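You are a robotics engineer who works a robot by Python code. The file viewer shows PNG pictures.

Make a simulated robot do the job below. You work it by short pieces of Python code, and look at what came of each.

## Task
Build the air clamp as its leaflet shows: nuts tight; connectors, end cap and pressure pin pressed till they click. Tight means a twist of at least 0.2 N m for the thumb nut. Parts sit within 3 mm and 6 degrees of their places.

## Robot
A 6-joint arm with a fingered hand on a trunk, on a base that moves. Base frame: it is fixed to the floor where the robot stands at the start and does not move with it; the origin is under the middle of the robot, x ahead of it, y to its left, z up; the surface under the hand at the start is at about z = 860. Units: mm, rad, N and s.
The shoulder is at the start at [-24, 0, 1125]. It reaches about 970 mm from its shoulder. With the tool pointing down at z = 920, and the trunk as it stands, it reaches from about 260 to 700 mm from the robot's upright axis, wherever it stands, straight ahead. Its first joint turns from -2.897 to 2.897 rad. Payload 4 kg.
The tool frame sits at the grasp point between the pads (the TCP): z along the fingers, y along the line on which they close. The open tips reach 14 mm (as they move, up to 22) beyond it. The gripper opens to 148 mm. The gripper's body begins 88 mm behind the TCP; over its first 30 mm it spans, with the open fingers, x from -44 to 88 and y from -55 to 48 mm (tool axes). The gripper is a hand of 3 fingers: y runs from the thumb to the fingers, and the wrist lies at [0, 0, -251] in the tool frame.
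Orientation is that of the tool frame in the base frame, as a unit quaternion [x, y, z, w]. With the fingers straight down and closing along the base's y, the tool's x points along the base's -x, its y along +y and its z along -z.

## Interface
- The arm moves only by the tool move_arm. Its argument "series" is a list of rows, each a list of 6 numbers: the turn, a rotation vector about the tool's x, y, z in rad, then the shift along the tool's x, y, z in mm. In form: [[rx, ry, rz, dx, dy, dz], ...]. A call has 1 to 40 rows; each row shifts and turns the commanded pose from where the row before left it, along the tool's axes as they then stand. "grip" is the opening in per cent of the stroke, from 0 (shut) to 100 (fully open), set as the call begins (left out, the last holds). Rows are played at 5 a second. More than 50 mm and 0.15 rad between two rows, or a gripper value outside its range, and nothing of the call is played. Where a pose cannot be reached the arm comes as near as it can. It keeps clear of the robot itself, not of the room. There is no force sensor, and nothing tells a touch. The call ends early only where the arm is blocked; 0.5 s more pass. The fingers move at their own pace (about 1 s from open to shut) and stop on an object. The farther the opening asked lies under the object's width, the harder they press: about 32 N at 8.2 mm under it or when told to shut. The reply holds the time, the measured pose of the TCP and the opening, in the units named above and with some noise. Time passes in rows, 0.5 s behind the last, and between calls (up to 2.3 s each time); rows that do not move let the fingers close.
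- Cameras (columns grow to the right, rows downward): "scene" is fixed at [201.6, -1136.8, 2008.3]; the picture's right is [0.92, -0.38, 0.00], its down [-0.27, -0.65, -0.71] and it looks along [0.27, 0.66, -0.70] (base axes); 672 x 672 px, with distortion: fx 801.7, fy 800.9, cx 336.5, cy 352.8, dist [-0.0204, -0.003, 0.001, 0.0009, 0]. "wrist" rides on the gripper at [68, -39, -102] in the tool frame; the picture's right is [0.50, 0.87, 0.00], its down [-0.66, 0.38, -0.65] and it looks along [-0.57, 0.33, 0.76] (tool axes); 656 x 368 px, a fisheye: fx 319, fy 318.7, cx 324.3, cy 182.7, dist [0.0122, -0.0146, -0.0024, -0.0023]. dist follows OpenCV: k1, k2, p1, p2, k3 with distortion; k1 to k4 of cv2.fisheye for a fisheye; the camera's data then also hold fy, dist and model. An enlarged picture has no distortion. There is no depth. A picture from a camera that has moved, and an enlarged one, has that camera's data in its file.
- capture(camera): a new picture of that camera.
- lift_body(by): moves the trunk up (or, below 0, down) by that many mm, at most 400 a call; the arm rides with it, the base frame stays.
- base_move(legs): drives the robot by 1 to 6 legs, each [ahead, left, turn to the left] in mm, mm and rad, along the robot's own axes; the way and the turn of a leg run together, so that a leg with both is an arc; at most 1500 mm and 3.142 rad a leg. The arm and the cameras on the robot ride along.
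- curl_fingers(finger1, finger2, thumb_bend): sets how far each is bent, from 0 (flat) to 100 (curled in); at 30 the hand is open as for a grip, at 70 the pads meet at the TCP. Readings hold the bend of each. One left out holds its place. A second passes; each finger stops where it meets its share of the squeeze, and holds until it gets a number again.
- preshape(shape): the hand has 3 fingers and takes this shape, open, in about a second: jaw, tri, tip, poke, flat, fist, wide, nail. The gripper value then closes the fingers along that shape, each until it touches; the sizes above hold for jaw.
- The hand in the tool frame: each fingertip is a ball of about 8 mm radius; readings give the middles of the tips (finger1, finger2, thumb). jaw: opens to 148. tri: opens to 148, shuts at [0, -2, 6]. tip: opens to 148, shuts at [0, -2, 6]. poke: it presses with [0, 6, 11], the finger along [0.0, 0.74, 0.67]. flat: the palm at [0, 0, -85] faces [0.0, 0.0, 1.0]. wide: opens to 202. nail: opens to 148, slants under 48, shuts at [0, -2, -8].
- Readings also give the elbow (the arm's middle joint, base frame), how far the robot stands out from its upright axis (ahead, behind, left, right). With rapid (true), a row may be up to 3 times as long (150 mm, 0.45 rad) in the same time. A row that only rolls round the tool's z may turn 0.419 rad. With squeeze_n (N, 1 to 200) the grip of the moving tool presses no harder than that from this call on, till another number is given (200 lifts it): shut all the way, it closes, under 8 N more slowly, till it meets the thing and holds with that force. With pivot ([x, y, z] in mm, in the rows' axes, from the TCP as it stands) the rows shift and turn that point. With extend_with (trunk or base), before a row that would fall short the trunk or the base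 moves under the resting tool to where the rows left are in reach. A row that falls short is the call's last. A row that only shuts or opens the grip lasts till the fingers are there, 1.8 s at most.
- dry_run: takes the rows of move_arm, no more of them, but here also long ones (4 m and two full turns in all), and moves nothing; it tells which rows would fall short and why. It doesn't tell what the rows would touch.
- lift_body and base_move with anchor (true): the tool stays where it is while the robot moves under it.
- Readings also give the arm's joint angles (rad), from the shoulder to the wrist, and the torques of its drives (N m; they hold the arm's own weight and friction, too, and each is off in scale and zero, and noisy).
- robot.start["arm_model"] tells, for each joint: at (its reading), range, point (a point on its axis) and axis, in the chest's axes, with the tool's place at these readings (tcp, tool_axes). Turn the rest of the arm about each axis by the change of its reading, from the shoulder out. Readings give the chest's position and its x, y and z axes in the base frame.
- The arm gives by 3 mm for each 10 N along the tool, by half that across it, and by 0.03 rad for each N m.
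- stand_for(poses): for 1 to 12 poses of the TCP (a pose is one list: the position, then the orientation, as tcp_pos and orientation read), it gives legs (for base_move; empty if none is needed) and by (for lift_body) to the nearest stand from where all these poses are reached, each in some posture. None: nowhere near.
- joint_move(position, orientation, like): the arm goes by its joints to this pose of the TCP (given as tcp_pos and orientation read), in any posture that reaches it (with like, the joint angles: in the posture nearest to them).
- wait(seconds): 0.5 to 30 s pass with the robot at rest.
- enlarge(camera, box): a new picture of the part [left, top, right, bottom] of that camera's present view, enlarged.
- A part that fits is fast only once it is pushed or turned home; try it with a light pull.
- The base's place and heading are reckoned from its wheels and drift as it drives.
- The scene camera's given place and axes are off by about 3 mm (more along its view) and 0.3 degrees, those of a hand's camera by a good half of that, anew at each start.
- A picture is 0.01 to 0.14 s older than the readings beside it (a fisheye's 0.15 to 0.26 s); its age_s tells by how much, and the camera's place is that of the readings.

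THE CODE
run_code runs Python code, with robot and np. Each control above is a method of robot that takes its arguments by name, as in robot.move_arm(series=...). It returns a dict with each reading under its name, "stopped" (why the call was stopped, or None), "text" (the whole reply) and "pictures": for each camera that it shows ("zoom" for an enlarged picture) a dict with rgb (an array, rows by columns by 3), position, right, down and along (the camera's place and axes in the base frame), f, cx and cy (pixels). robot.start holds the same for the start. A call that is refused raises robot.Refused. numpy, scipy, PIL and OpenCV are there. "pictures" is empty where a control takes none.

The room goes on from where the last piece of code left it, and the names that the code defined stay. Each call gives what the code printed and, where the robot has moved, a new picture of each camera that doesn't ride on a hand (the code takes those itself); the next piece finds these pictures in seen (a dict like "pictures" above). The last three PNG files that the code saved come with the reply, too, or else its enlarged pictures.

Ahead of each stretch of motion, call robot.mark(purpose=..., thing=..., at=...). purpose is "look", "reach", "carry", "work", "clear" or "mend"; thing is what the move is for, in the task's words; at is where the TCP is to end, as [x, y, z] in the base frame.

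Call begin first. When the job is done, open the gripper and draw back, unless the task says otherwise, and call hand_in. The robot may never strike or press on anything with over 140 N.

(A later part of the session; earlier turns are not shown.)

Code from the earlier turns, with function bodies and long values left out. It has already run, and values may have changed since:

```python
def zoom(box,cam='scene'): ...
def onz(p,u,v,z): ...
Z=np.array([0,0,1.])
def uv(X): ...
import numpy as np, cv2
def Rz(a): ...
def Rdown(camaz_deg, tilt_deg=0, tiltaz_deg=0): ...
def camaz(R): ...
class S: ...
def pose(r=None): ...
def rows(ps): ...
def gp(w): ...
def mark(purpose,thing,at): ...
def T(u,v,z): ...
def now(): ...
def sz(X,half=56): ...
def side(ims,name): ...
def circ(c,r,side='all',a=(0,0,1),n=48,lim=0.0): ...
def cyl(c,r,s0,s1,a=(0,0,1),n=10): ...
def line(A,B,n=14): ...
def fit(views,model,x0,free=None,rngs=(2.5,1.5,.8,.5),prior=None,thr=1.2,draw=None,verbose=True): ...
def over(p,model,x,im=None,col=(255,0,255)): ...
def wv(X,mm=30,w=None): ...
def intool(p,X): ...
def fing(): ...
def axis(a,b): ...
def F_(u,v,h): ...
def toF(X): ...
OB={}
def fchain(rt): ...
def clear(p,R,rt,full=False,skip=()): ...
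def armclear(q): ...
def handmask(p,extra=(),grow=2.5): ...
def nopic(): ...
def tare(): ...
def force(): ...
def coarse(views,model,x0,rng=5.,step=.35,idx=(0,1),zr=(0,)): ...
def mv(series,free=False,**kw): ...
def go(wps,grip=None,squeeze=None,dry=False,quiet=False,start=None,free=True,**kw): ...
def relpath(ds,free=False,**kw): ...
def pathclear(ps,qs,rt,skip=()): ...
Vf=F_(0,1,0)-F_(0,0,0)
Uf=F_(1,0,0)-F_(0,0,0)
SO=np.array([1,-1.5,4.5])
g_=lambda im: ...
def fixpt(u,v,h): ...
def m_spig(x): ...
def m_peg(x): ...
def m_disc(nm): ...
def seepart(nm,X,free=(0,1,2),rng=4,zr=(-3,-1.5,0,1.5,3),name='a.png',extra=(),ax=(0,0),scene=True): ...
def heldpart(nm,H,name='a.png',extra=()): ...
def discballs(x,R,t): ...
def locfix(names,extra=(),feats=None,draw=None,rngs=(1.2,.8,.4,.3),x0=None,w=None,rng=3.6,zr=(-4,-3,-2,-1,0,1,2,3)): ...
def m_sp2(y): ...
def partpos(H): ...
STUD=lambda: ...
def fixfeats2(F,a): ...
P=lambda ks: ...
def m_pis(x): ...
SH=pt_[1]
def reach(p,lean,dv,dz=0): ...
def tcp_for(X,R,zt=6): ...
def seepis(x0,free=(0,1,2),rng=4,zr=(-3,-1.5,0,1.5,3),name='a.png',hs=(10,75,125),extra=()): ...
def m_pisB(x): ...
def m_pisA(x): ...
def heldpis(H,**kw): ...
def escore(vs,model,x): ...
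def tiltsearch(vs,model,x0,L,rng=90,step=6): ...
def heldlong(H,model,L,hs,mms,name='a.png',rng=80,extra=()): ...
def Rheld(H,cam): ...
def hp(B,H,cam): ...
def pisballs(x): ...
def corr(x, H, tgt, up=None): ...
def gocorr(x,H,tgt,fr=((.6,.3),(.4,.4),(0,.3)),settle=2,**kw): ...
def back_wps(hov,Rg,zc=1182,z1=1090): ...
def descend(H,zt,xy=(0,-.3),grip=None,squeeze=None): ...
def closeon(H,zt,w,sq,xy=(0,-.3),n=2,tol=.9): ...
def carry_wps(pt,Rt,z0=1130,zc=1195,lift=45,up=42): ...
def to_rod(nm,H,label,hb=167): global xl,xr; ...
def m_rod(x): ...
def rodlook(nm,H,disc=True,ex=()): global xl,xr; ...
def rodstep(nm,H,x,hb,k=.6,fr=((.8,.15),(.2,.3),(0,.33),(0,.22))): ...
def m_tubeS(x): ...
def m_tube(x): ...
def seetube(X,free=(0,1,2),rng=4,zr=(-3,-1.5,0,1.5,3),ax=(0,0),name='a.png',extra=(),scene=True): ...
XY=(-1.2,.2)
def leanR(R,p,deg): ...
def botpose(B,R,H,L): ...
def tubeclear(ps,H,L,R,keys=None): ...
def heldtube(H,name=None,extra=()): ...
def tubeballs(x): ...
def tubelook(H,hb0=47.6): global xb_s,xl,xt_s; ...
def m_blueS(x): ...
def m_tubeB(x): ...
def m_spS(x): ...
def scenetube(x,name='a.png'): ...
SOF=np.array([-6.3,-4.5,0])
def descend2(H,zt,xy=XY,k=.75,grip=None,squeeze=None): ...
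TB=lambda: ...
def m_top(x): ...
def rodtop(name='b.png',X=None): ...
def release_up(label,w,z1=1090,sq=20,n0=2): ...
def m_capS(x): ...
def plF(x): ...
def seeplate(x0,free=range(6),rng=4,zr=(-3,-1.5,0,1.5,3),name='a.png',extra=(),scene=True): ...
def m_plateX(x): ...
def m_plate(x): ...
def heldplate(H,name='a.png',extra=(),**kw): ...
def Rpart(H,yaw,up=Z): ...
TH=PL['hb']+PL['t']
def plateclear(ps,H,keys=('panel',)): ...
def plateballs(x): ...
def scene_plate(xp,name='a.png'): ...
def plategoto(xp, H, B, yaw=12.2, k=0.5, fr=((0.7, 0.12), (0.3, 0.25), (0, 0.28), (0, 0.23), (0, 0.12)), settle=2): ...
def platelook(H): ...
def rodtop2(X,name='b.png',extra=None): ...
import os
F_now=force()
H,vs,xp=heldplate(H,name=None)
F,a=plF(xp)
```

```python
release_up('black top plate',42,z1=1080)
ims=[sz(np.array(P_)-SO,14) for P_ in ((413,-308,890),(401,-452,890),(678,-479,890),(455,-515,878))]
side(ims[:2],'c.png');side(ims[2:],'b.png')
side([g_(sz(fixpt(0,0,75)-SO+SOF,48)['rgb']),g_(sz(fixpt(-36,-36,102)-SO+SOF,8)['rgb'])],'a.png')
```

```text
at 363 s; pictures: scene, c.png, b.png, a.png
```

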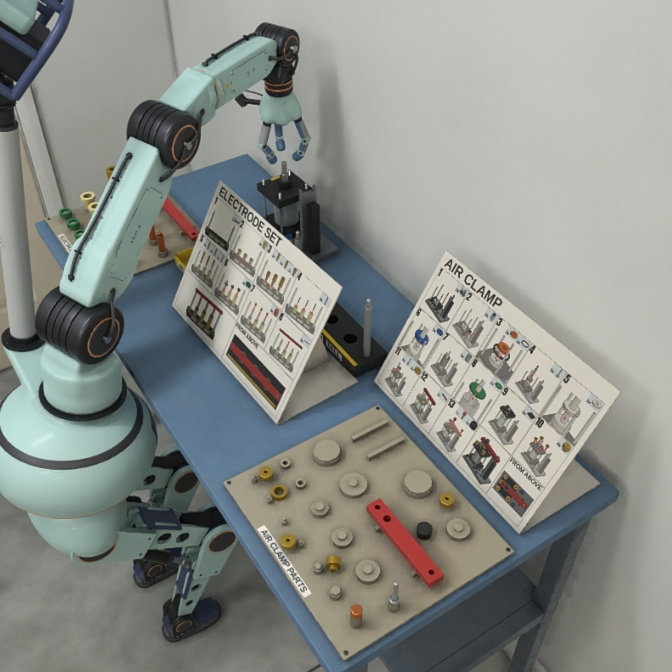

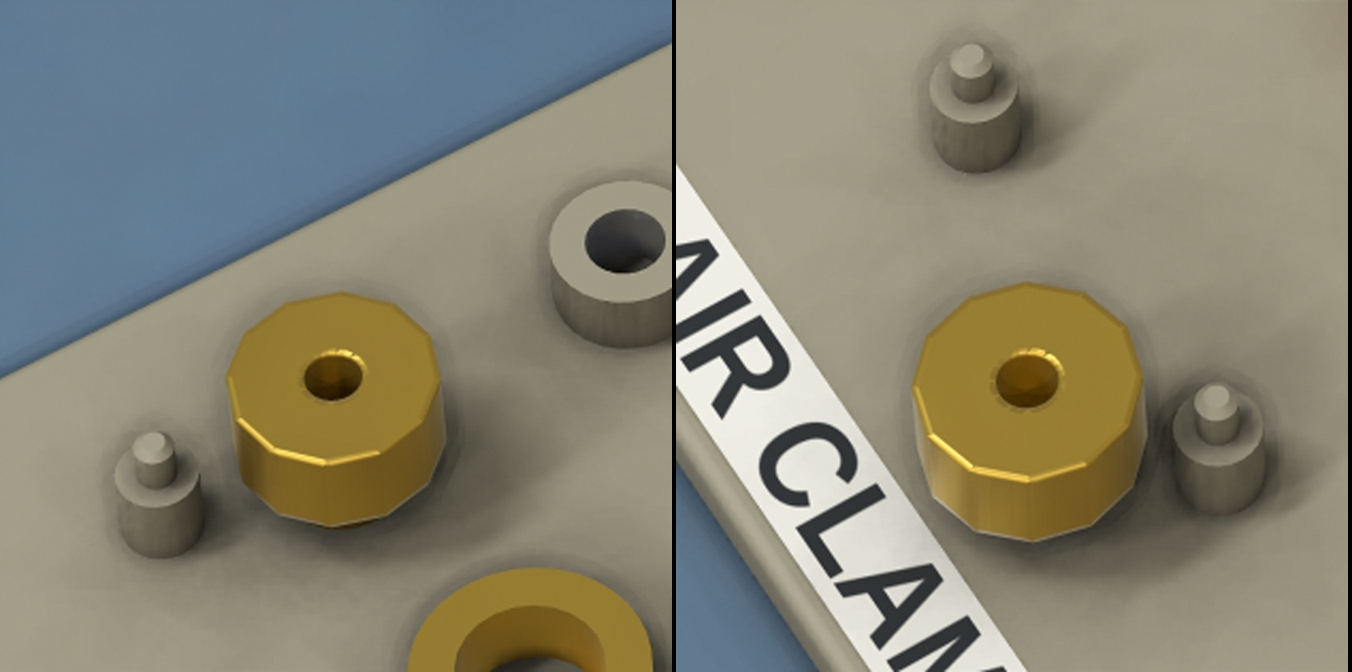

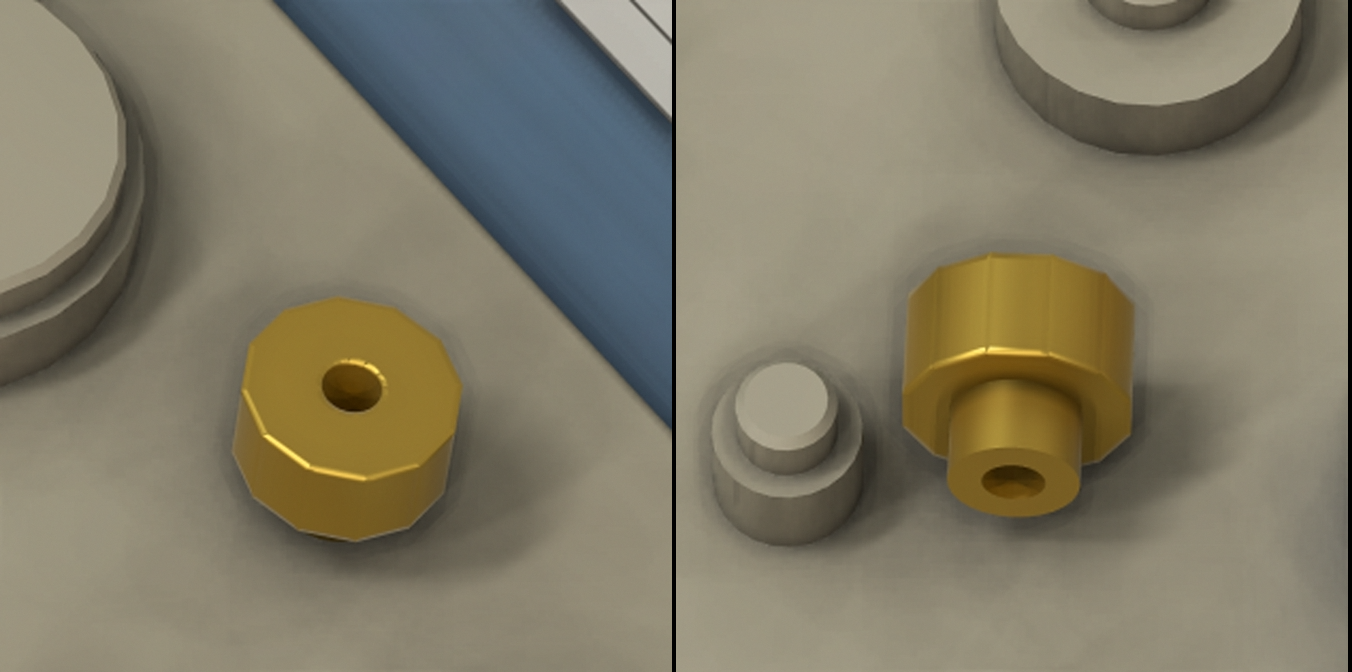

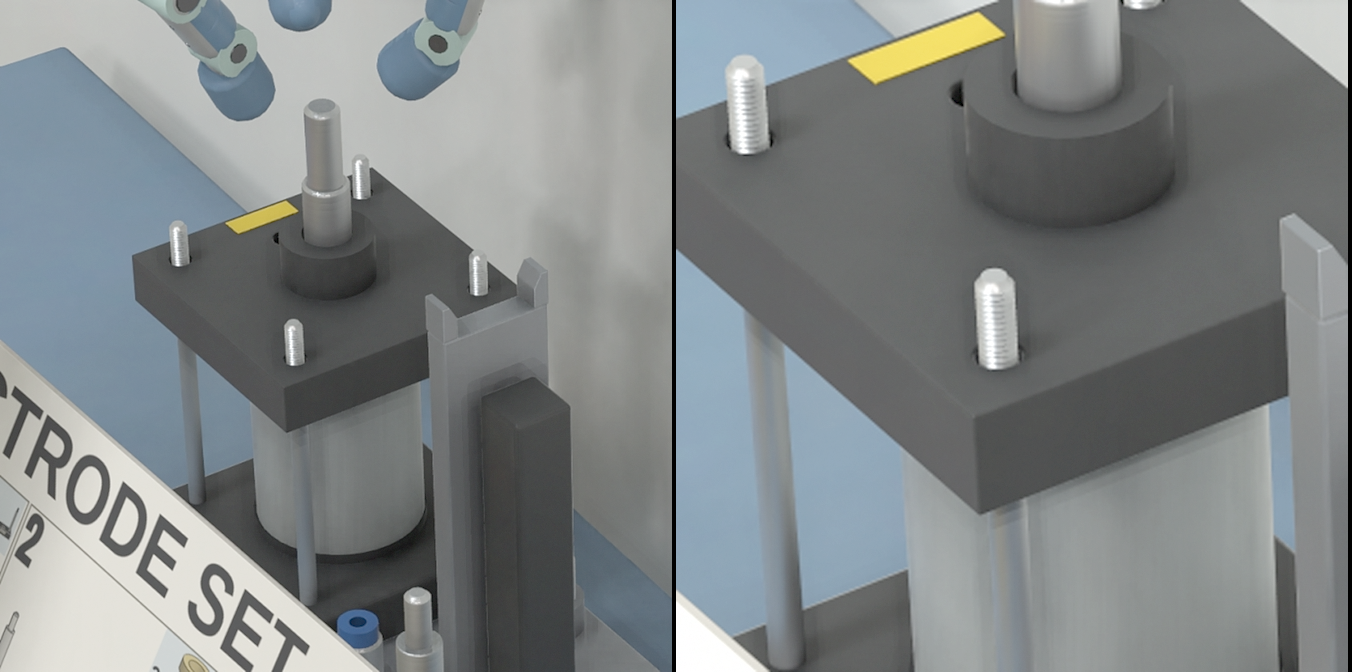

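```python
def nutframe(c,a,ph):
    a=a/np.linalg.norm(a);r=np.array([1.,0,0]) if abs(a[2])>.5 else Z;e1=r-a*(r@a);e1/=np.linalg.norm(e1);e2=np.cross(a,e1)
    return lambda R,k,h:c+a*h+R*(np.cos(np.radians(ph+30*k))*e1+np.sin(np.radians(ph+30*k))*e2)
def nutprims(c,a,ph,cam,R=12.5,hh=13,hb=11,rb=7,rh=3.3,boss=False):
    # c: middle of the head's top face, a: up along the axis
    P=nutframe(c,a,ph);v=cam-c;v=v/np.linalg.norm(v);out=[];vis=[]
    for k in range(12):
        n=P(1,k+.5,0)-c;vis.append(n@v)
    for k in range(12):
        f=lambda h:line(P(R,k,h)*.85+P(R,k+1,h)*.15,P(R,k,h)*.15+P(R,k+1,h)*.85,6)
        if a@v>0:
            if vis[k]<-.05: out.append(f(-.3))
            if vis[k]>.08: out.append(f(-hh+.3))
        else:
            if vis[k]<-.05: out.append(f(-hh+.3))
            if vis[k]>.08: out.append(f(-.3))
    return out
imA,imB,imC,imD=ims
def nut_scene(im,X,R=12.5,hh=13,free=(0,1,3,4,5)):
    best=None
    for ph in range(0,30,6):
        x0=np.r_[X,ph,R,hh]
        cam=im['position'];P0=nutprims(x0[:3],Z,ph,cam)
        def m(x,x0=x0):
            c=x[:3];P=nutframe(c,Z,x[3]);P_=nutframe(x0[:3],Z,x0[3]);v=cam-x0[:3];v/=np.linalg.norm(v);o=[]
            for k in range(12):
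                s=(P_(1,k+.5,0)-x0[:3])@v;f=lambda h:line(P(x[4],k,h)*.85+P(x[4],k+1,h)*.15,P(x[4],k,h)*.15+P(x[4],k+1,h)*.85,6)
                if s<-.1: o.append(f(-.3))
                if s>.12: o.append(f(-x[5]+.3))
            return o+[circ(c,3.6,'all',n=24)]
        x1=coarse([im],m,x0,rng=6,step=.5);x=fit([im],m,x1,free=free,verbose=False,rngs=(1.5,1,.5,.3));s=escore([im],m,x)
        if best is None or s>best[0]: best=(s,x,m)
    print(best[1].round(2),'reading frame',(best[1][:3]+SO).round(1));return best[1],over(im,best[2],best[1])
outs=[nut_scene(im,np.array(P_)-SO) for im,P_ in ((imA,(413,-308,890)),(imB,(401,-452,890)),(imC,(678,-479,890)))]
side([o[1] for o in outs],'a.png')
```

```text
[ 411.35 -311.33  885.5     6.33   12.33   12.79] reading frame [ 412.3 -312.8  890. ]
[ 399.99 -454.24  885.5    10.67   12.43   12.55] reading frame [ 401.  -455.7  890. ]
[ 675.21 -480.9   885.5    22.43   12.36   13.  ] reading frame [ 676.2 -482.4  890. ]
at 363 s; pictures: none, as the robot has not moved
```

```python
def m_nutD(x,cam=None,x0=None):
    # x: head middle (3), azimuth of the boss direction, head height, boss length, boss radius, hole radius, pitch angle
    cam=imD['position'] if cam is None else cam
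    d=np.array([np.cos(np.radians(x[3]))*np.cos(x[8]/1e3),np.sin(np.radians(x[3]))*np.cos(x[8]/1e3),np.sin(x[8]/1e3)]);c=x[:3];hh,hb,rb,rh=x[4:8]
    P=nutframe(c-d*hh/2,-d,15);o=[circ(c+d*(hh/2+hb),rb,'all',d,n=50),circ(c+d*(hh/2+hb),rh,'all',d,n=30),cyl(c,rb,hh/2+3,hh/2+hb-1,d,n=8)]
    for k in (10,11,0): o.append(line(P(12.35,k,-.3)*.85+P(12.35,k+1,-.3)*.15,P(12.35,k,-.3)*.15+P(12.35,k+1,-.3)*.85,6))
    for k in (3,7,9,1,2,8): o.append(line(P(12.35,k,-hh+.3)*.85+P(12.35,k+1,-hh+.3)*.15,P(12.35,k,-hh+.3)*.15+P(12.35,k+1,-hh+.3)*.85,6)) if k in (3,7,2,8) else None
    o.append(line(P(12.35,11,-hh+.3),P(12.35,0,-hh+.3),6))
    return o
x0=np.r_[np.array([457,-512,878.])-SO,249,13,11,7,3.3,0]
x0=coarse([imD],m_nutD,x0,rng=6,step=.5);xD=fit([imD],m_nutD,x0,free=(0,1,3,4,5,6,7),rngs=(2,1.5,1,.5,.3));print(xD.round(2),xD[:3]+SO)
side([over(imD,m_nutD,xD),outs[0][1],outs[2][1]],'a.png')
```

```text
fit [454.9, -513.31, 873.5, 245.23, 15.07, 7.49, 7.0, 3.33, 0.0] sd [0.01, 0.02, 0.05, 0.03, 0.02, 0.01, 0.01] n 126 / 144 inl 119 med 0.022
[ 454.9  -513.31  873.5   245.23   15.07    7.49    7.      3.33    0.  ] [ 455.9  -514.81  878.  ]
at 363 s; pictures: none, as the robot has not moved
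```

View /workdir/runs/start0/a.png

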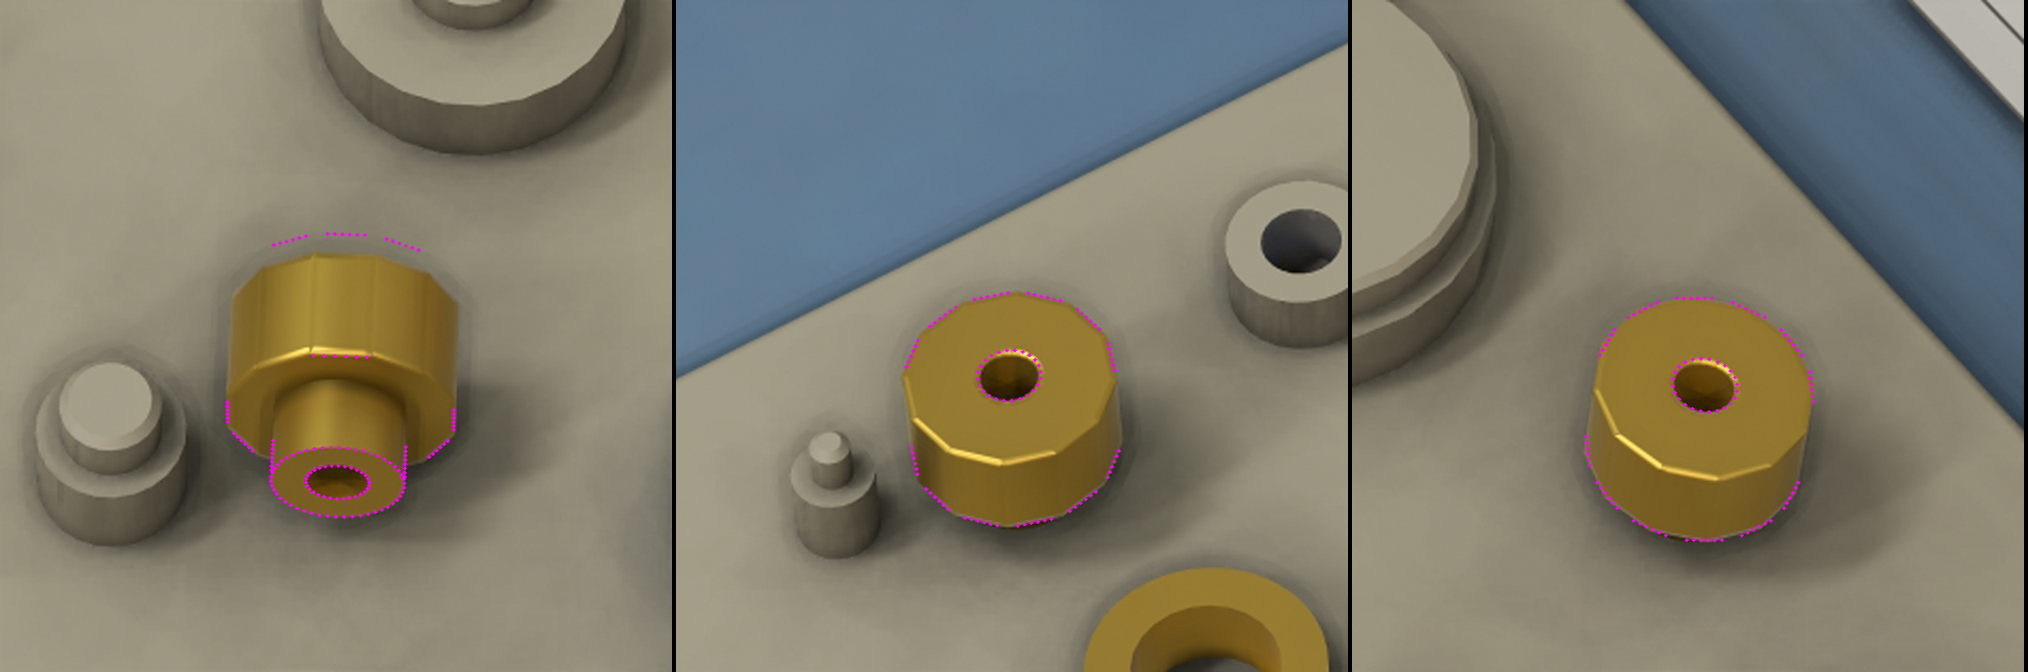

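```python
for j in robot.start['arm_model']['joints'] if isinstance(robot.start['arm_model'],dict) and 'joints' in robot.start['arm_model'] else [robot.start['arm_model']]: print(j)
def P3(im,u,v,z): return (onz(im,u,v,z-SO[2])+SO).round(1)
SM=dict(pegA=(P3(imA,158,476,875),5,881),holdA=(P3(imA,625,243,878),8.6,878),pegB1=(P3(imB,1218-676,430,875),5,881),pegB2=(P3(imB,974-676,88,875),5,881),
 pedD=(P3(imD,787-676,432,875),8,881),bush=(np.array([422,-349,876.]),14,876),pedT=(np.array([651,-426,875.]),28,880),cap=(np.array([618,-515,881.]),13,886),
 pedW=(np.array([487.5,-475,875.]),17.5,880),pedB=(np.array([500,-548,875.]),19.5,880),ped3=(np.array([439.4,-563,881.]),10.5,881))
for k,v in SM.items(): print(k,v)
NUT=dict(A=np.array([413,-309.9,886]),B=np.array([401.7,-453.3,886]),C=np.array([677.9,-480,886]))
def bestroll(X,r,cams):
    o=[]
    for cam in cams:
        d=min((np.hypot(*(X[:2]+r*np.array([np.cos(np.radians(cam+a)),np.sin(np.radians(cam+a))])-P[:2]))-R-9,k) for k,(P,R,t) in SM.items() if np.hypot(*(P-X)[:2])>3 for a in (60,-60,180))
        o.append((cam,round(float(d[0]),1),d[1]))
    return o
for k,X in NUT.items(): print(k,bestroll(X,25,range(90,210,10)))
print(OB.keys(),type(OB['rod']),OB['rod'] if not hasattr(OB['rod'],'shape') else OB['rod'].shape)
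print(fchain(20))
```

```text
{'at': [-0.19548, -0.15848, 0.0, 1.88827, -0.02688, 1.28142, -1.36921], 'range': [[-2.86234, 2.86234], [-1.46608, 2.05949], [0.0, 0.0], [0.03491, 2.56563], [-2.86234, 2.86234], [-2.00713, 2.00713], [-3.00197, 3.00197]], 'point': [[30.0, 0.0, -167.5], [30.0, 0.0, 0.0], [12.6, -3.4, 110.9], [8.8, -4.2, 375.7], [121.9, 18.2, 395.7], [349.5, 63.3, 358.5], [358.8, 63.3, 289.2]], 'axis': [[0.0, 0.0, -1.0], [-0.1943, 0.9809, 0.0], [0.0, 0.0, 0.0], [-0.1943, 0.9809, 0.0], [0.9686, 0.1918, -0.1583], [-0.1984, 0.9798, -0.0266], [0.1326, -0.0001, -0.9912]], 'slides': [False, False, False, False, False, False, False], 'tcp': [382.7, 63.3, 110.1], 'tool_axes': [[-0.9912, 0.0001, -0.1326], [0.0001, 1.0, -0.0001], [0.1326, -0.0001, -0.9912]]}
pegA (array([ 391.7, -307.8,  875. ]), 5, 881)
holdA (array([ 452.5, -299. ,  878. ]), 8.6, 878)
pegB1 (array([ 420.5, -460.5,  875. ]), 5, 881)
pegB2 (array([ 410.9, -409.5,  875. ]), 5, 881)
pedD (array([ 430.4, -512.3,  875. ]), 8, 881)
bush (array([ 422., -349.,  876.]), 14, 876)
pedT (array([ 651., -426.,  875.]), 28, 880)
cap (array([ 618., -515.,  881.]), 13, 886)
pedW (array([ 487.5, -475. ,  875. ]), 17.5, 880)
pedB (array([ 500., -548.,  875.]), 19.5, 880)
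ped3 (array([ 439.4, -563. ,  881. ]), 10.5, 881)
A [(90, -6.3, 'bush'), (100, -7.8, 'bush'), (110, -10.0, 'pegA'), (120, -9.7, 'pegA'), (130, -6.8, 'pegA'), (140, -3.1, 'pegA'), (150, 0.6, 'pegA'), (160, 4.3, 'pegA'), (170, 3.7, 'holdA'), (180, 0.5, 'holdA'), (190, -1.3, 'holdA'), (200, -3.3, 'bush')]
B [(90, 5.9, 'pegB1'), (100, 8.6, 'pegB1'), (110, 5.2, 'pegB1'), (120, 1.8, 'pegB1'), (130, -1.7, 'pegB1'), (140, -5.1, 'pegB1'), (150, -8.0, 'pegB1'), (160, -9.1, 'pegB1'), (170, -7.5, 'pegB1'), (180, -4.5, 'pegB1'), (190, -1.1, 'pegB1'), (200, 2.4, 'pegB1')]
C [(90, 4.8, 'pedT'), (100, 8.6, 'pedT'), (110, 12.7, 'pedT'), (120, 14.0, 'pedT'), (130, 9.8, 'pedT'), (140, 5.9, 'pedT'), (150, 2.6, 'pedT'), (160, 0.0, 'pedT'), (170, -1.4, 'pedT'), (180, -1.6, 'pedT'), (190, -0.5, 'pedT'), (200, 1.7, 'pedT')]
dict_keys(['r1', 'r2', 'r3', 'r4', 'post', 'anvil', 'block', 'elpost', 'connF', 'connN', 'rod']) <class 'numpy.ndarray'> (61, 4)
[(37, -85), (np.float64(48.21621621621622), np.float64(-40.229729729729726)), (np.float64(32.62162162162162), np.float64(-13.35135135135135)), (20, 6)]
at 363 s; pictures: none, as the robot has not moved
```

```python
print(OB['rod'][[0,-1]],toF(OB['rod'][-1][:3]),toF(OB['r1'][-1][:3]),toF(OB['r2'][-1][:3]),toF(OB['r3'][-1][:3]),toF(OB['r4'][-1][:3]))
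HP=93.2
OB['boss']=np.array([[*F_(15.85*np.cos(t),15.85*np.sin(t),h),0] for t in np.arange(0,6.28,.15) for h in (HP+4,HP+8,HP+12,HP+16.3)])
ST=dict(r1=(-36,36),r2=(36,36),r3=(-36,-36),r4=(36,-36))
def camwall(p,R):
    P=[p+R@np.array([68,-39,-102])*[s,s,1]+R@np.array([.5,.87,0])*t for s in (1,1.45) for t in (-28,28)]
    return min(876-uv(q)[0] for q in P)
for k,(u_,v_) in ST.items():
    print(k)
    line_=[]
    for cam in range(0,330,6):
        R=Rdown(cam);c=min((clear(F_(u_,v_,h),R,rt,full=True,skip=(k,)) for h in (114,127) for rt in (18.5,24)),key=lambda e:e[0])
        line_.append('%d:%.0f%s'%(cam,min(c[0],camwall(F_(u_,v_,114),R)),c[1][0] if c[0]<camwall(F_(u_,v_,114),R) else 'W'))
    print(' '.join(line_));print('reach',[round(reach(F_(u_,v_,h),0,0)) for h in (114,128,150,185)])
```

```text
[[  0.   0.  31.   8.]
 [  0.   0. 151.   6.]] [-769.73 -216.94 -742.5 ] [-797.31 -174.14 -788.5 ] [-726.93 -189.36 -788.5 ] [-812.52 -244.52 -788.5 ] [-742.15 -259.73 -788.5 ]
r1
Traceback (most recent call last):
  File "code279", line 13, in <module>
    line_.append('%d:%.0f%s'%(cam,min(c[0],camwall(F_(u_,v_,114),R)),c[1][0] if c[0]<camwall(F_(u_,v_,114),R) else 'W'))
                                  ~~~^^^^^^^^^^^^^^^^^^^^^^^^^^^^^^^
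numpy._core._exceptions._UFuncNoLoopError: ufunc 'less' did not contain a loop with signature matching types (<class 'numpy.dtypes.Float64DType'>, <class 'numpy.dtypes.StrDType'>) -> None
at 363 s; pictures: none, as the robot has not moved
```

```python
OB['boss']=np.array([[15.85*np.cos(t),15.85*np.sin(t),h,0] for t in np.arange(0,6.28,.15) for h in (HP+4,HP+8,HP+12,HP+16.3)])
print({k:v[-1] for k,v in OB.items()})
c=clear(F_(-36,36,114),Rdown(90),20,full=True,skip=('r1',));print(type(c),c)
```

```text
{'r1': array([-36.,  36., 105.,   3.]), 'r2': array([ 36.,  36., 105.,   3.]), 'r3': array([-36., -36., 105.,   3.]), 'r4': array([ 36., -36., 105.,   3.]), 'post': array([ 19.5, -93. , 143. ,   0. ]), 'anvil': array([  10., -107.,  110.,    0.]), 'block': array([47., 47.,  0.,  0.]), 'elpost': array([-103, -218,  136,    8]), 'connF': array([ 39., -72.,   4.,   8.]), 'connN': array([-39., -72.,   4.,   8.]), 'rod': array([  0.,   0., 151.,   6.]), 'boss': array([ 15.71,  -2.1 , 109.5 ,   0.  ])}
<class 'list'> [(18.3, 'boss', 'f2'), (20.5, 'boss', 'f1'), (25.5, 'rod', 'f2'), (28.3, 'rod', 'f1'), (33.9, 'r3', 'f2')]
at 363 s; pictures: none, as the robot has not moved
```

```python
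OB['rod']=np.vstack([OB['rod'],[[0,0,152.5,6]]])
for k,(u_,v_) in ST.items():
    print(k)
    line_=[]
    for cam in range(0,330,6):
        R=Rdown(cam);c=min((clear(F_(u_,v_,h),R,rt,full=True,skip=(k,))[0] for h in (114,127) for rt in (18.5,24)),key=lambda e:e[0]);cw=camwall(F_(u_,v_,114),R)
        line_.append('%d:%.0f%s'%(cam,min(c[0],cw),c[1][0] if c[0]<cw else 'W'))
    print(' '.join(line_));print('reach',[round(reach(F_(u_,v_,h),0,0)) for h in (114,128,150,185)])
```

```text
r1
0:5b 6:2r 12:-3r 18:-8r 24:-12r 30:-13r 36:-8r 42:-3r 48:2r 54:5b 60:7b 66:10b 72:12b 78:15b 84:18b 90:18b 96:15b 102:13b 108:10b 114:7b 120:5b 126:2r 132:-3r 138:-8r 144:-12r 150:-13r 156:-8r 162:-3r 168:2r 174:5b 180:7b 186:10b 192:12b 198:15b 204:18b 210:18b 216:15b 222:13b 228:10b 234:7b 240:5b 246:2r 252:-3r 258:-8r 264:-12r 270:-13r 276:-8r 282:-3r 288:2r 294:5b 300:7b 306:10b 312:12b 318:15b 324:18b
reach [79, 74, 65, 50]
r2
0:-40W 6:-39W 12:-38W 18:-40W 24:-40W 30:-40W 36:-38W 42:-35W 48:-31W 54:-25W 60:-19W 66:-11W 72:-3W 78:2r 84:5b 90:7b 96:10b 102:12b 108:15b 114:18b 120:18b 126:15b 132:12b 138:10b 144:7b 150:5b 156:2r 162:-3r 168:-8r 174:-12r 180:-13r 186:-8r 192:-3r 198:2r 204:5b 210:7b 216:10b 222:12b 228:15b 234:18b 240:18b 246:15b 252:12b 258:10b 264:7b 270:5b 276:2r 282:-3r 288:-8r 294:-12r 300:-13r 306:-8r 312:-6W 318:-14W 324:-22W
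reach [17, 12, 4, -10]
r3
0:-13r 6:-8r 12:-3r 18:2r 24:5b 30:7b 36:10b 42:13b 48:15b 54:18b 60:18b 66:15b 72:13b 78:10b 84:7b 90:5b 96:2r 102:-3r 108:-8r 114:-12r 120:-13r 126:-8r 132:-3r 138:2r 144:5b 150:7b 156:10b 162:13b 168:15b 174:18b 180:18b 186:15b 192:13b 198:10b 204:7b 210:5b 216:2r 222:-3r 228:-8r 234:-12r 240:-13r 246:-8r 252:-3r 258:2r 264:5b 270:7b 276:10b 282:13b 288:15b 294:18b 300:18b 306:15b 312:13b 318:10b 324:7b
reach [103, 98, 89, 74]
r4
0:-42W 6:-41W 12:-39W 18:-41W 24:-42W 30:-42W 36:-40W 42:-37W 48:-33W 54:-27W 60:-21W 66:-13W 72:-4W 78:-8r 84:-12r 90:-13r 96:-8r 102:-3r 108:2r 114:5b 120:7b 126:10b 132:12b 138:15b 144:18b 150:18b 156:15b 162:13b 168:10b 174:7b 180:5b 186:2r 192:-3r 198:-8r 204:-12r 210:-13r 216:-8r 222:-3r 228:2r 234:5b 240:7b 246:10b 252:12b 258:15b 264:18b 270:18b 276:15b 282:13b 288:10b 294:7b 300:5b 306:1W 312:-8W 318:-16W 324:-23W
reach [39, 34, 26, 12]
at 363 s; pictures: none, as the robot has not moved
```

```python
def board_wps(hov,Rg,zc=1182,mid=None):
    p_,R_=S.cmd;ca0=(camaz(R_)+25)%360-25;ca1=(camaz(Rg)+100)%360-100;Rm=lambda t:Rdown(ca0+(ca1-ca0)*t);u_,v_=uv(hov)
    return [(p_+Z*28-Uf*30-Vf*18,Rm(.03)),(T(610,60,zc),Rm(.25)),(T(550,-330,zc+3),Rm(.7)),(T(u_*.8+550*.2,min(v_*.85-330*.15,-425),1065) if mid is None else mid,Rg),(hov+Z*55,Rg),(hov,Rg)]
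Rg=Rdown(163);hov=NUT['A']+Z*40
wps=board_wps(hov,Rg,mid=T(420,-420,1070));ps,qs=go(wps,dry=True,blend=25);pathclear(ps,qs,26)
m_=min(armclear(q) for q in qs);print(m_,[round(np.hypot(*(p-SH)[:2])) for p,_ in ps]);assert m_>25
mark('reach','thumb nut',hov)
go(wps,grip=gp(37),blend=25);now();tare()
pv=wv(NUT['A']-Z*5,mm=22);side([pv,sz(NUT['A']-SO,30)],'a.png')
```

```text
ik err 0.0 margins [1.61, 1.35, 0.54, 2.63, 0.37, 1.04] end [1.24, 0.2, 0.0, 2.03, 0.23, 0.87, -1.96] rows 25
every row is in reach
min clear (23.0, 'rod', 'f2') at row 0 of 25 | leaflet 43.8 at 9
43.8 [621, 608, 580, 546, 512, 479, 448, 424, 415, 411, 411, 416, 426, 440, 457, 478, 491, 487, 484, 483, 483, 465, 441, 422, 420, 420]
at [ 413.9 -310.   924.7] err [ 0.9 -0.1 -1.3] rot err [-2.0, 1.0, -1.0] cmd err [ 0.2 -0.1 -0.1] w 37.0 t 368.9
at 369 s; pictures: scene, a.png
```

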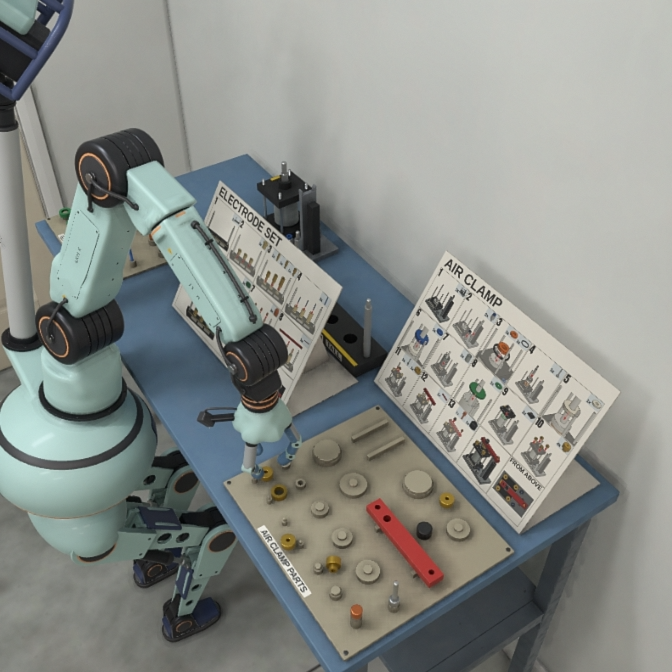

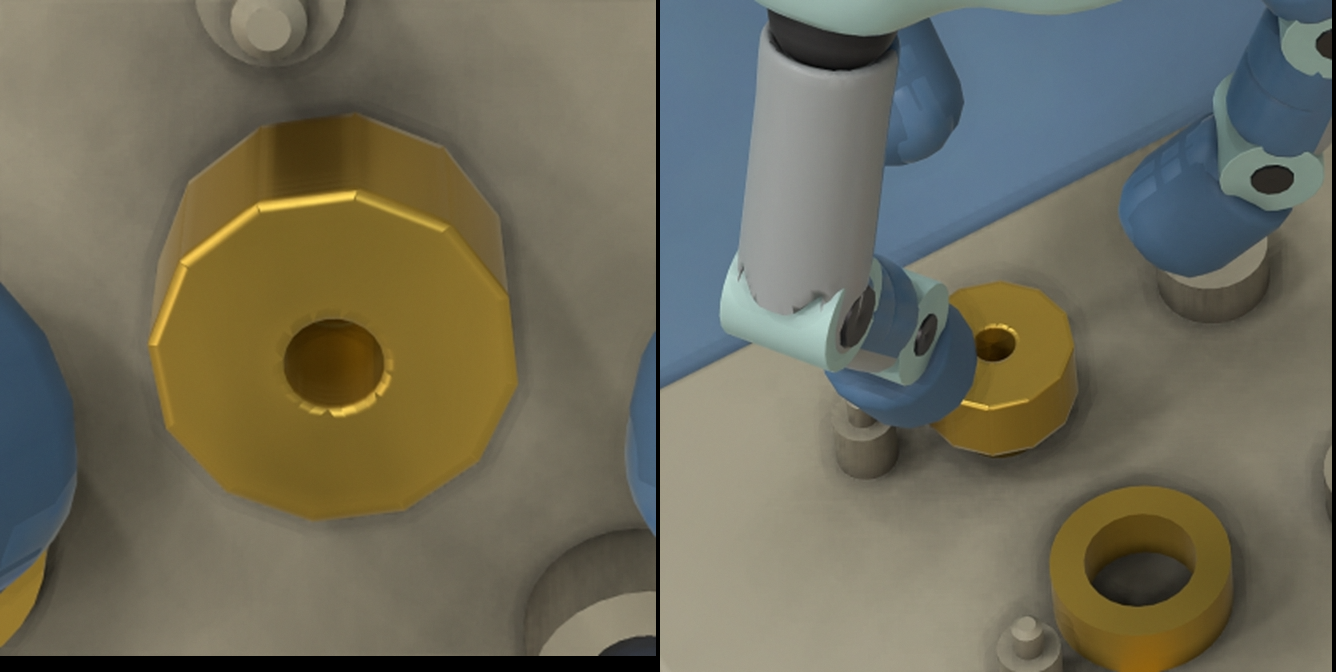

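```python
ND=dict(R=12.4,ch=.5,hh=12.5,H=20.,rh=3.33)
def mk_nut(x0,cam):
    a0=axis(x0[3],x0[4]);P_=nutframe(x0[:3],a0,x0[5]);vis=[]
    for k in range(12):
        n=P_(1,k+.5,0)-x0[:3];v=cam-P_(12,k+.5,-6);vis.append(n@v/np.linalg.norm(v))
    def m(x):
        c=x[:3];a=axis(x[3],x[4]);P=nutframe(c,a,x[5]);R,hh,ch,rh=x[6:10] if len(x)>6 else (ND['R'],ND['hh'],ND['ch'],ND['rh']);o=[]
        f=lambda k,h,R:line(P(R,k,h)*.85+P(R,k+1,h)*.15,P(R,k,h)*.15+P(R,k+1,h)*.85,8)
        for k in range(12):
            if vis[k]<-.08: o.append(f(k,-ch,R))
            if vis[k]>.1: o.append(f(k,-hh+ch,R))
        return o+[circ(c-a*ch,rh,'all',a,n=36)]
    return m
def seenut(X,ax=(0,0),ph=None,free=(0,1,2,5),rng=4,zr=(-3,-1.5,0,1.5,3),name='a.png',scene=True,extra=()):
    pv=handmask(wv(np.array(X)-Z*5,mm=21),extra,grow=0);best=None
    for p_ in (range(0,30,6) if ph is None else (ph,)):
        x0=np.r_[X,ax,p_];m=mk_nut(x0,pv['position']);x1=coarse([pv],m,x0,rng=rng,step=.4,zr=zr)
        x=fit([pv],m,x1,free=(0,1,2,5),rngs=(1.2,.8,.5),verbose=False);s=escore([pv],m,x)
        if best is None or s>best[0]: best=(s,x)
    x=best[1];m=mk_nut(x,pv['position']);x=fit([pv],m,x,free=free,rngs=(.6,.4,.3))
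    a=axis(x[3],x[4]);H=(intool(pv,x[:3]),pv['Rt'].T@a,pv['Rt'].T@(nutframe(x[:3],a,x[5])(1,0,0)-x[:3]));print('in tool',H[0],H[1].round(3).tolist(),'t',S.r['time'])
    if name: side([over(pv,m,x)]+([sz(x[:3]-SO-Z*8,24)] if scene else []),name)
    return H,pv,x
H,pv,x=seenut(NUT['A'],name=None)
m=mk_nut(x,pv['position']);xx=fit([pv],m,np.r_[x,12.4,12.5,.5,3.33],free=(0,1,5,6,7,9),rngs=(.5,.3));print(xx.round(2))
side([over(pv,m,x),over(pv,m,xx)],'a.png')
```

```text
fit [412.4, -310.29, 888.83, 0.0, 0.0, 6.32] sd [0.02, 0.01, 0.04, 0.17] n 116 / 116 inl 116 med 0.020
in tool [ 0.95 -0.93 35.88] [0.0, -0.002, -1.0] t 369.4
fit [412.46, -310.31, 888.83, 0.0, 0.0, 6.32, 12.35, 12.82, 0.5, 3.31] sd [0.01, 0.0, 0.12, 0.0, 0.03, 0.0] n 116 / 116 inl 116 med 0.014
[ 412.46 -310.31  888.83    0.      0.      6.32   12.35   12.82    0.5     3.31]
at 369 s; pictures: a.png
```

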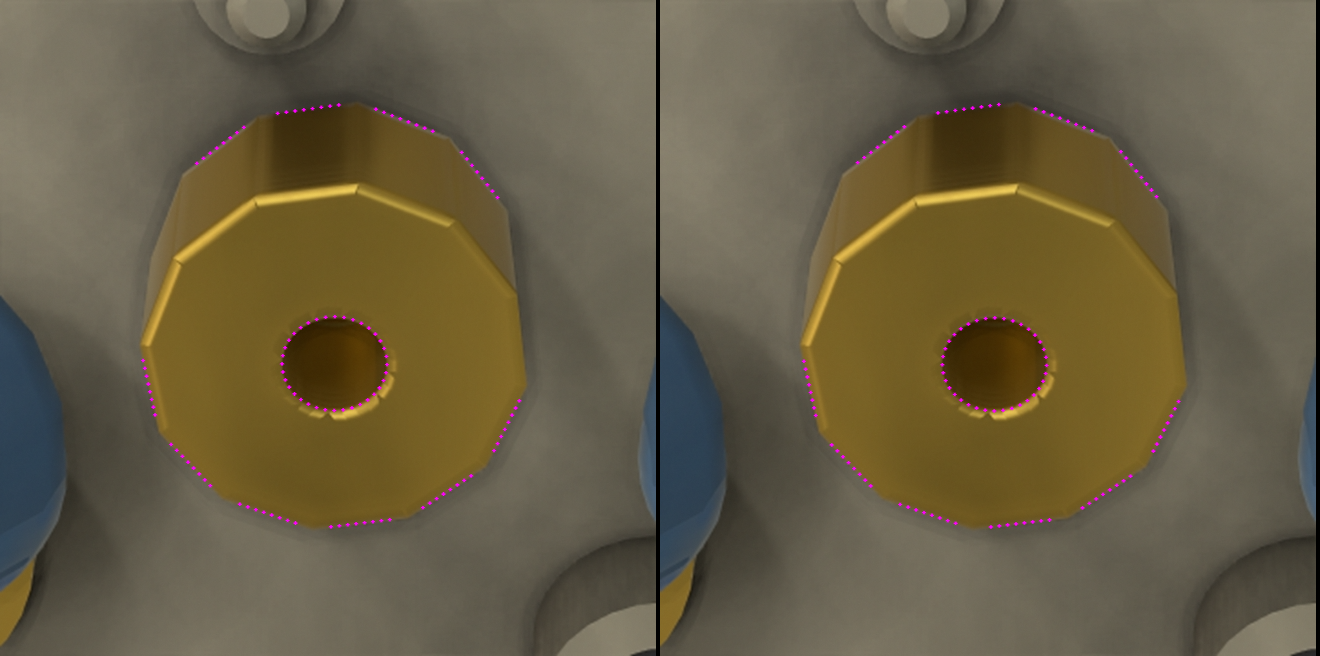

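```python
ND.update(R=12.45,hh=12.9)
pv1,x1=pv,x.copy()
def descend3(H,zt,xy=XY,k=.75,roll=0,grip=None,squeeze=None):
    p_,R_=S.cmd;d=R_@(H[0]-np.array([*xy,zt]))+k*(pose()[0]-p_);ps=[(p_,R_)];a=b=0
    for a_,b_ in ((.45,.17),(.4,.28),(.15,.28),(0,.18),(0,.09)):
        a+=a_;b+=b_;ps.append((p_+d*[a,a,b],Rz(np.radians(roll*a))@R_))
    return mv(rows(ps)+[[0]*6]*2,grip=grip,squeeze_n=squeeze)
mark('reach','thumb nut',x[:3])
descend3(H,1.0,roll=4);force();fing()
H,pv,x=seenut(x[:3],ph=x[5])
m1=mk_nut(x1,pv1['position']);m2=mk_nut(x,pv['position'])
for R_ in (12.3,12.45,12.6):
    ND['R']=R_;ND['rh']=3.31*R_/12.35;ND['hh']=12.82*R_/12.35
    a1=fit([pv1],m1,x1,free=(0,1,2,5),rngs=(.5,.3),verbose=False);a2=fit([pv],m2,x,free=(0,1,2,5),rngs=(.5,.3),verbose=False);print(R_,a1[:3].round(2),a2[:3].round(2))
```

```text
force on hand [ 1.7 -1.3 -0.3] moment [0.35 0.27 0.01]
tips [[23.3, 13.1, 6.0], [-23.0, 12.9, 5.6], [-0.1, -26.2, 5.3]] centre [0.2 0.2 5.6] r 26.4 w 37.0 [60.0, 60.0, 60.0]
fit [413.49, -307.78, 885.61, 0.0, 0.0, 6.29] sd [0.01, 0.0, 0.02, 0.11] n 113 / 124 inl 113 med 0.008
in tool [-2.1  -0.07  3.09] [0.0, 0.0, -1.0] t 370.8
12.3 [ 412.15 -310.22  889.41] [ 412.57 -307.56  886.87]
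12.45 [ 413.05 -310.5   887.71] [ 413.52 -307.79  885.58]
12.6 [ 413.95 -310.78  886.  ] [ 414.48 -308.02  884.29]
at 371 s; pictures: scene, a.png
```

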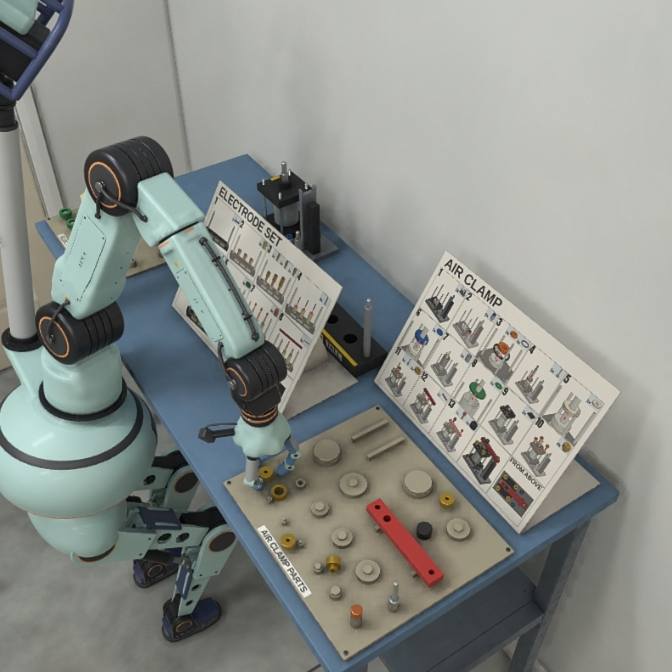

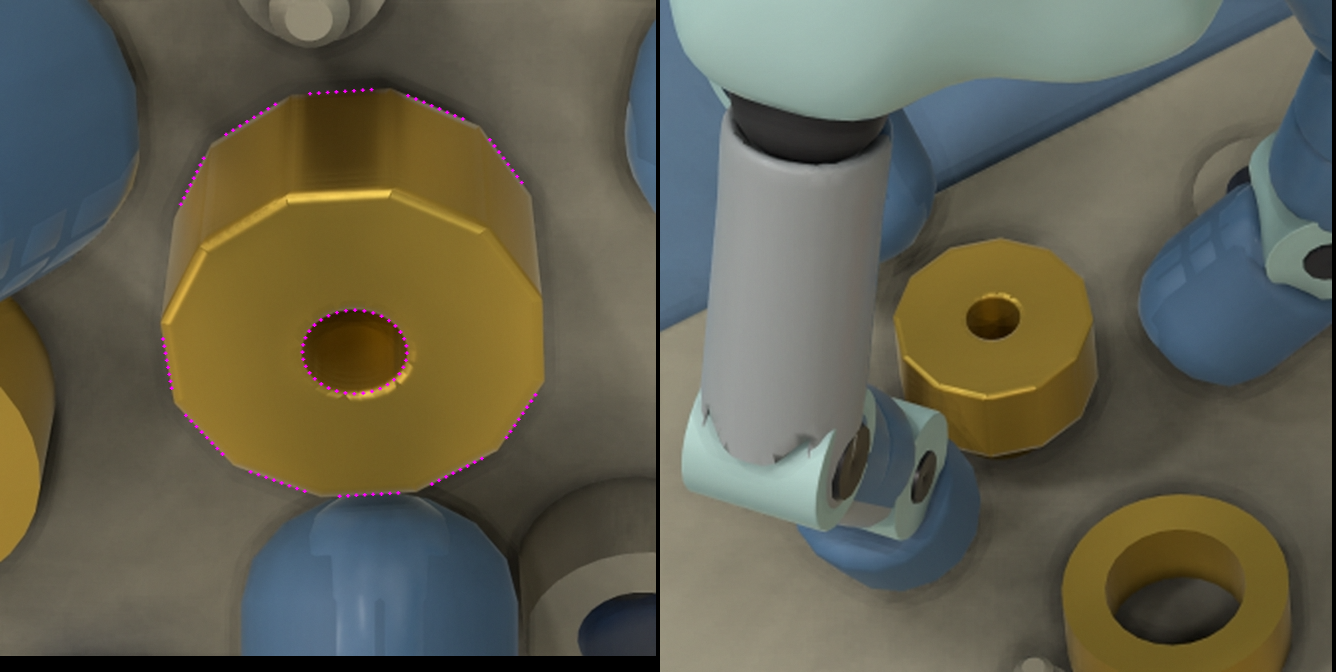

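```python
ND.update(R=12.45,rh=3.337,hh=12.92)
closeon(H,0.3,18,8,xy=XY);force()
def heldnut(H,name='a.png',free=range(6),**kw):
    p0_,R0_=pose();a_=R0_@H[1];e=R0_@H[2]
    return seenut(p0_+R0_@H[0],ax=(a_[0]/a_[2]*1000,a_[1]/a_[2]*1000),ph=None,free=free,rng=2.5,zr=(-2,-1,0,1,2),name=name,**kw)
H,pv,x=seenut(x[:3],ph=x[5],free=range(6),rng=2.5)
```

```text
tips [[15.1, 9.6, 4.8], [-16.4, 8.8, 5.2], [-0.2, -17.2, 4.8]] centre [-0.4  0.7  4.9] r 17.9 w 22.9 [65.0, 65.0, 64.0]
force on hand [ 1.5 -1.3  0.1] moment [ 0.29  0.29 -0.03]
fit [411.91, -308.44, 886.85, 4.14, -5.46, 6.02] sd [0.02, 0.01, 0.03, 1.32, 1.33, 0.18] n 57 / 124 inl 57 med 0.004
in tool [-1.42  0.99  0.04] [-0.004, -0.002, -1.0] t 371.8
at 372 s; pictures: scene, a.png
```

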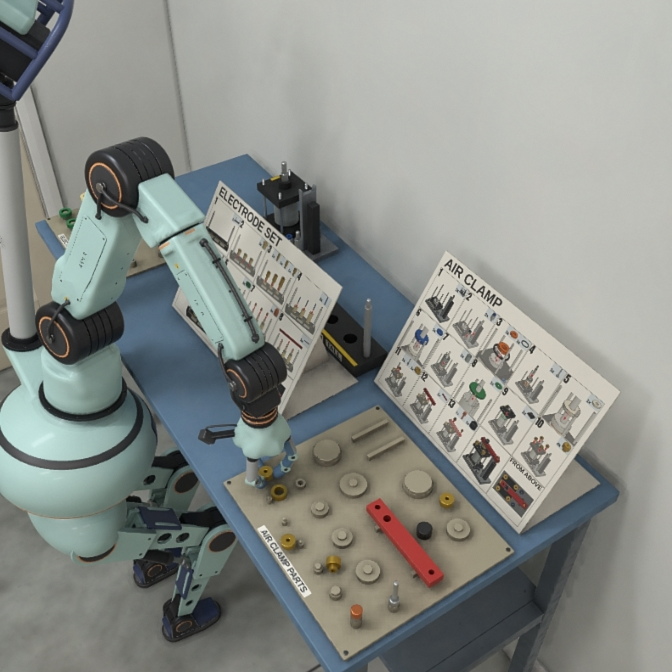

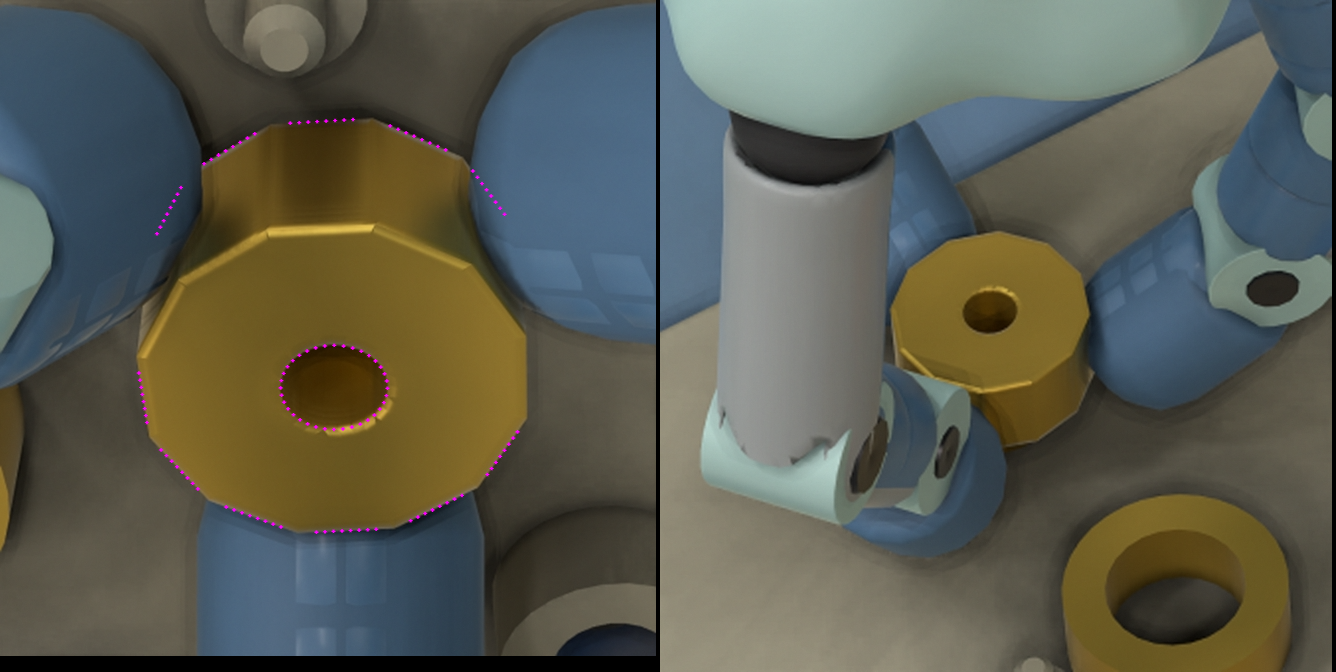

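```python
def mk_nut(x0,cam,held=None):
    held=S.r['width']<29 if held is None else held
    a0=axis(x0[3],x0[4]);P_=nutframe(x0[:3],a0,x0[5]);vis=[]
    for k in range(12):
        n=P_(1,k+.5,0)-x0[:3];v=cam-P_(12,k+.5,-6);vis.append(n@v/np.linalg.norm(v))
    def m(x):
        c=x[:3];a=axis(x[3],x[4]);P=nutframe(c,a,x[5]);R,hh,ch,rh=(ND['R'],ND['hh'],ND['ch'],ND['rh']);o=[]
        f=lambda k,h,R:line(P(R,k,h)*.85+P(R,k+1,h)*.15,P(R,k,h)*.15+P(R,k+1,h)*.85,8)
        for k in range(12):
            if vis[k]<-.08: o.append(f(k,-ch,R))
            if vis[k]>(.40 if held else .1): o.append(f(k,-hh+ch,R))
        return o+[circ(c-a*ch,rh,'all',a,n=36)]
    return m
def seenut(X,ax=(0,0),ph=None,free=(0,1,2,5),rng=4,zr=(-3,-1.5,0,1.5,3),name='a.png',scene=True,w=None):
    pv=wv(np.array(X)-Z*5,mm=21,w=w);best=None
    for p_ in (range(0,30,6) if ph is None else (ph,)):
        x0=np.r_[X,ax,p_];m=mk_nut(x0,pv['position']);x1=coarse([pv],m,x0,rng=rng,step=.4,zr=zr)
        x=fit([pv],m,x1,free=(0,1,2,5),rngs=(1.2,.8,.5),verbose=False);s=escore([pv],m,x)
        if best is None or s>best[0]: best=(s,x)
    x=best[1];m=mk_nut(x,pv['position']);x=fit([pv],m,x,free=free,rngs=(.8,.6,.4,.3))
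    a=axis(x[3],x[4]);H=(intool(pv,x[:3]),pv['Rt'].T@a,pv['Rt'].T@(nutframe(x[:3],a,x[5])(1,0,0)-x[:3]));print('in tool',H[0],H[1].round(3).tolist(),'t',S.r['time'])
    if name: side([over(pv,m,x)]+([sz(x[:3]-SO-Z*8,24)] if scene else []),name)
    return H,pv,x
H,pv,x=heldnut(H,name=None)
NH=20.4
def stud_wps(st,cam,H,hb=116,mid=None,lift=45,lean=0):
    u_,v_=ST[st];Rt=Rheld(H,cam);B=F_(u_,v_,hb);pt=B-Rt@(H[0]-H[1]*NH)
    p_,R_=S.cmd;ca0=(camaz(R_)+100)%360-100;Rm=lambda t:Rdown(ca0+(cam-ca0)*t);u0,v0=uv(p_)
    o=[(p_+Z*lift,R_),(T(u0*.6+520*.4,min(v0*.7-330*.3,-385),1130) if mid is None else mid,Rm(.1)),(T(552,-290,1201),Rm(.35))]
    out=(Uf*u_+Vf*v_)/51
    if st=='r3': o+=[(T(610,20,1195),Rm(.8)),(pt+Z*55+out*14,Rt)]
    elif st=='r1': o+=[(T(612,60,1195),Rm(.7)),(F_(-62,10,215),Rm(.95)),(pt+Z*35+out*6,Rt)]
    elif st=='r2': o+=[(T(615,60,1195),Rm(.7)),(F_(-30,20,222),Rm(.95)),(pt+Z*52,leanR(Rt,pt,7))]
    else: o+=[(T(625,30,1195),Rm(.7)),(F_(-15,-62,222),Rm(.95)),(pt+Z*52,leanR(Rt,pt,4))]
    return o+[(pt,Rt)]
wps=stud_wps('r1',112,H,mid=T(430,-420,1120))
ps,qs=go(wps,dry=True,step=44,acc=14,blend=25);pathclear(ps,qs,18);m_=min(armclear(q) for q in qs);print(m_,[round(np.hypot(*(p-SH)[:2])) for p,_ in ps])
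print([np.round(toF(p)).tolist() for p,_ in ps[-7:]])
```

```text
fit [411.89, -308.44, 886.86, 2.08, -5.36, 5.97] sd [0.01, 0.01, 0.02, 0.86, 1.01, 0.12] n 108 / 108 inl 108 med 0.007
in tool [-1.4   0.97  0.04] [-0.003, -0.003, -1.0] t 371.8
ik err 0.0 margins [1.62, 1.36, 0.5, 2.61, 0.34, 0.95] end [-0.51, 0.48, 0.0, 1.09, -0.09, 1.41, 0.84] rows 28
every row is in reach
min clear (15.2, 'rod', 'f2') at row 28 of 28 | leaflet 53.7 at 21
53.7 [419, 419, 420, 431, 446, 461, 476, 487, 480, 473, 469, 469, 459, 441, 427, 417, 411, 410, 414, 422, 437, 461, 488, 515, 545, 574, 596, 602, 603]
[[-113.0, -88.0, 261.0], [-94.0, -52.0, 245.0], [-76.0, -17.0, 228.0], [-58.0, 15.0, 206.0], [-43.0, 37.0, 175.0], [-38.0, 39.0, 150.0], [-36.0, 38.0, 136.0]]
at 372 s; pictures: scene, 1799_zoom.png
```

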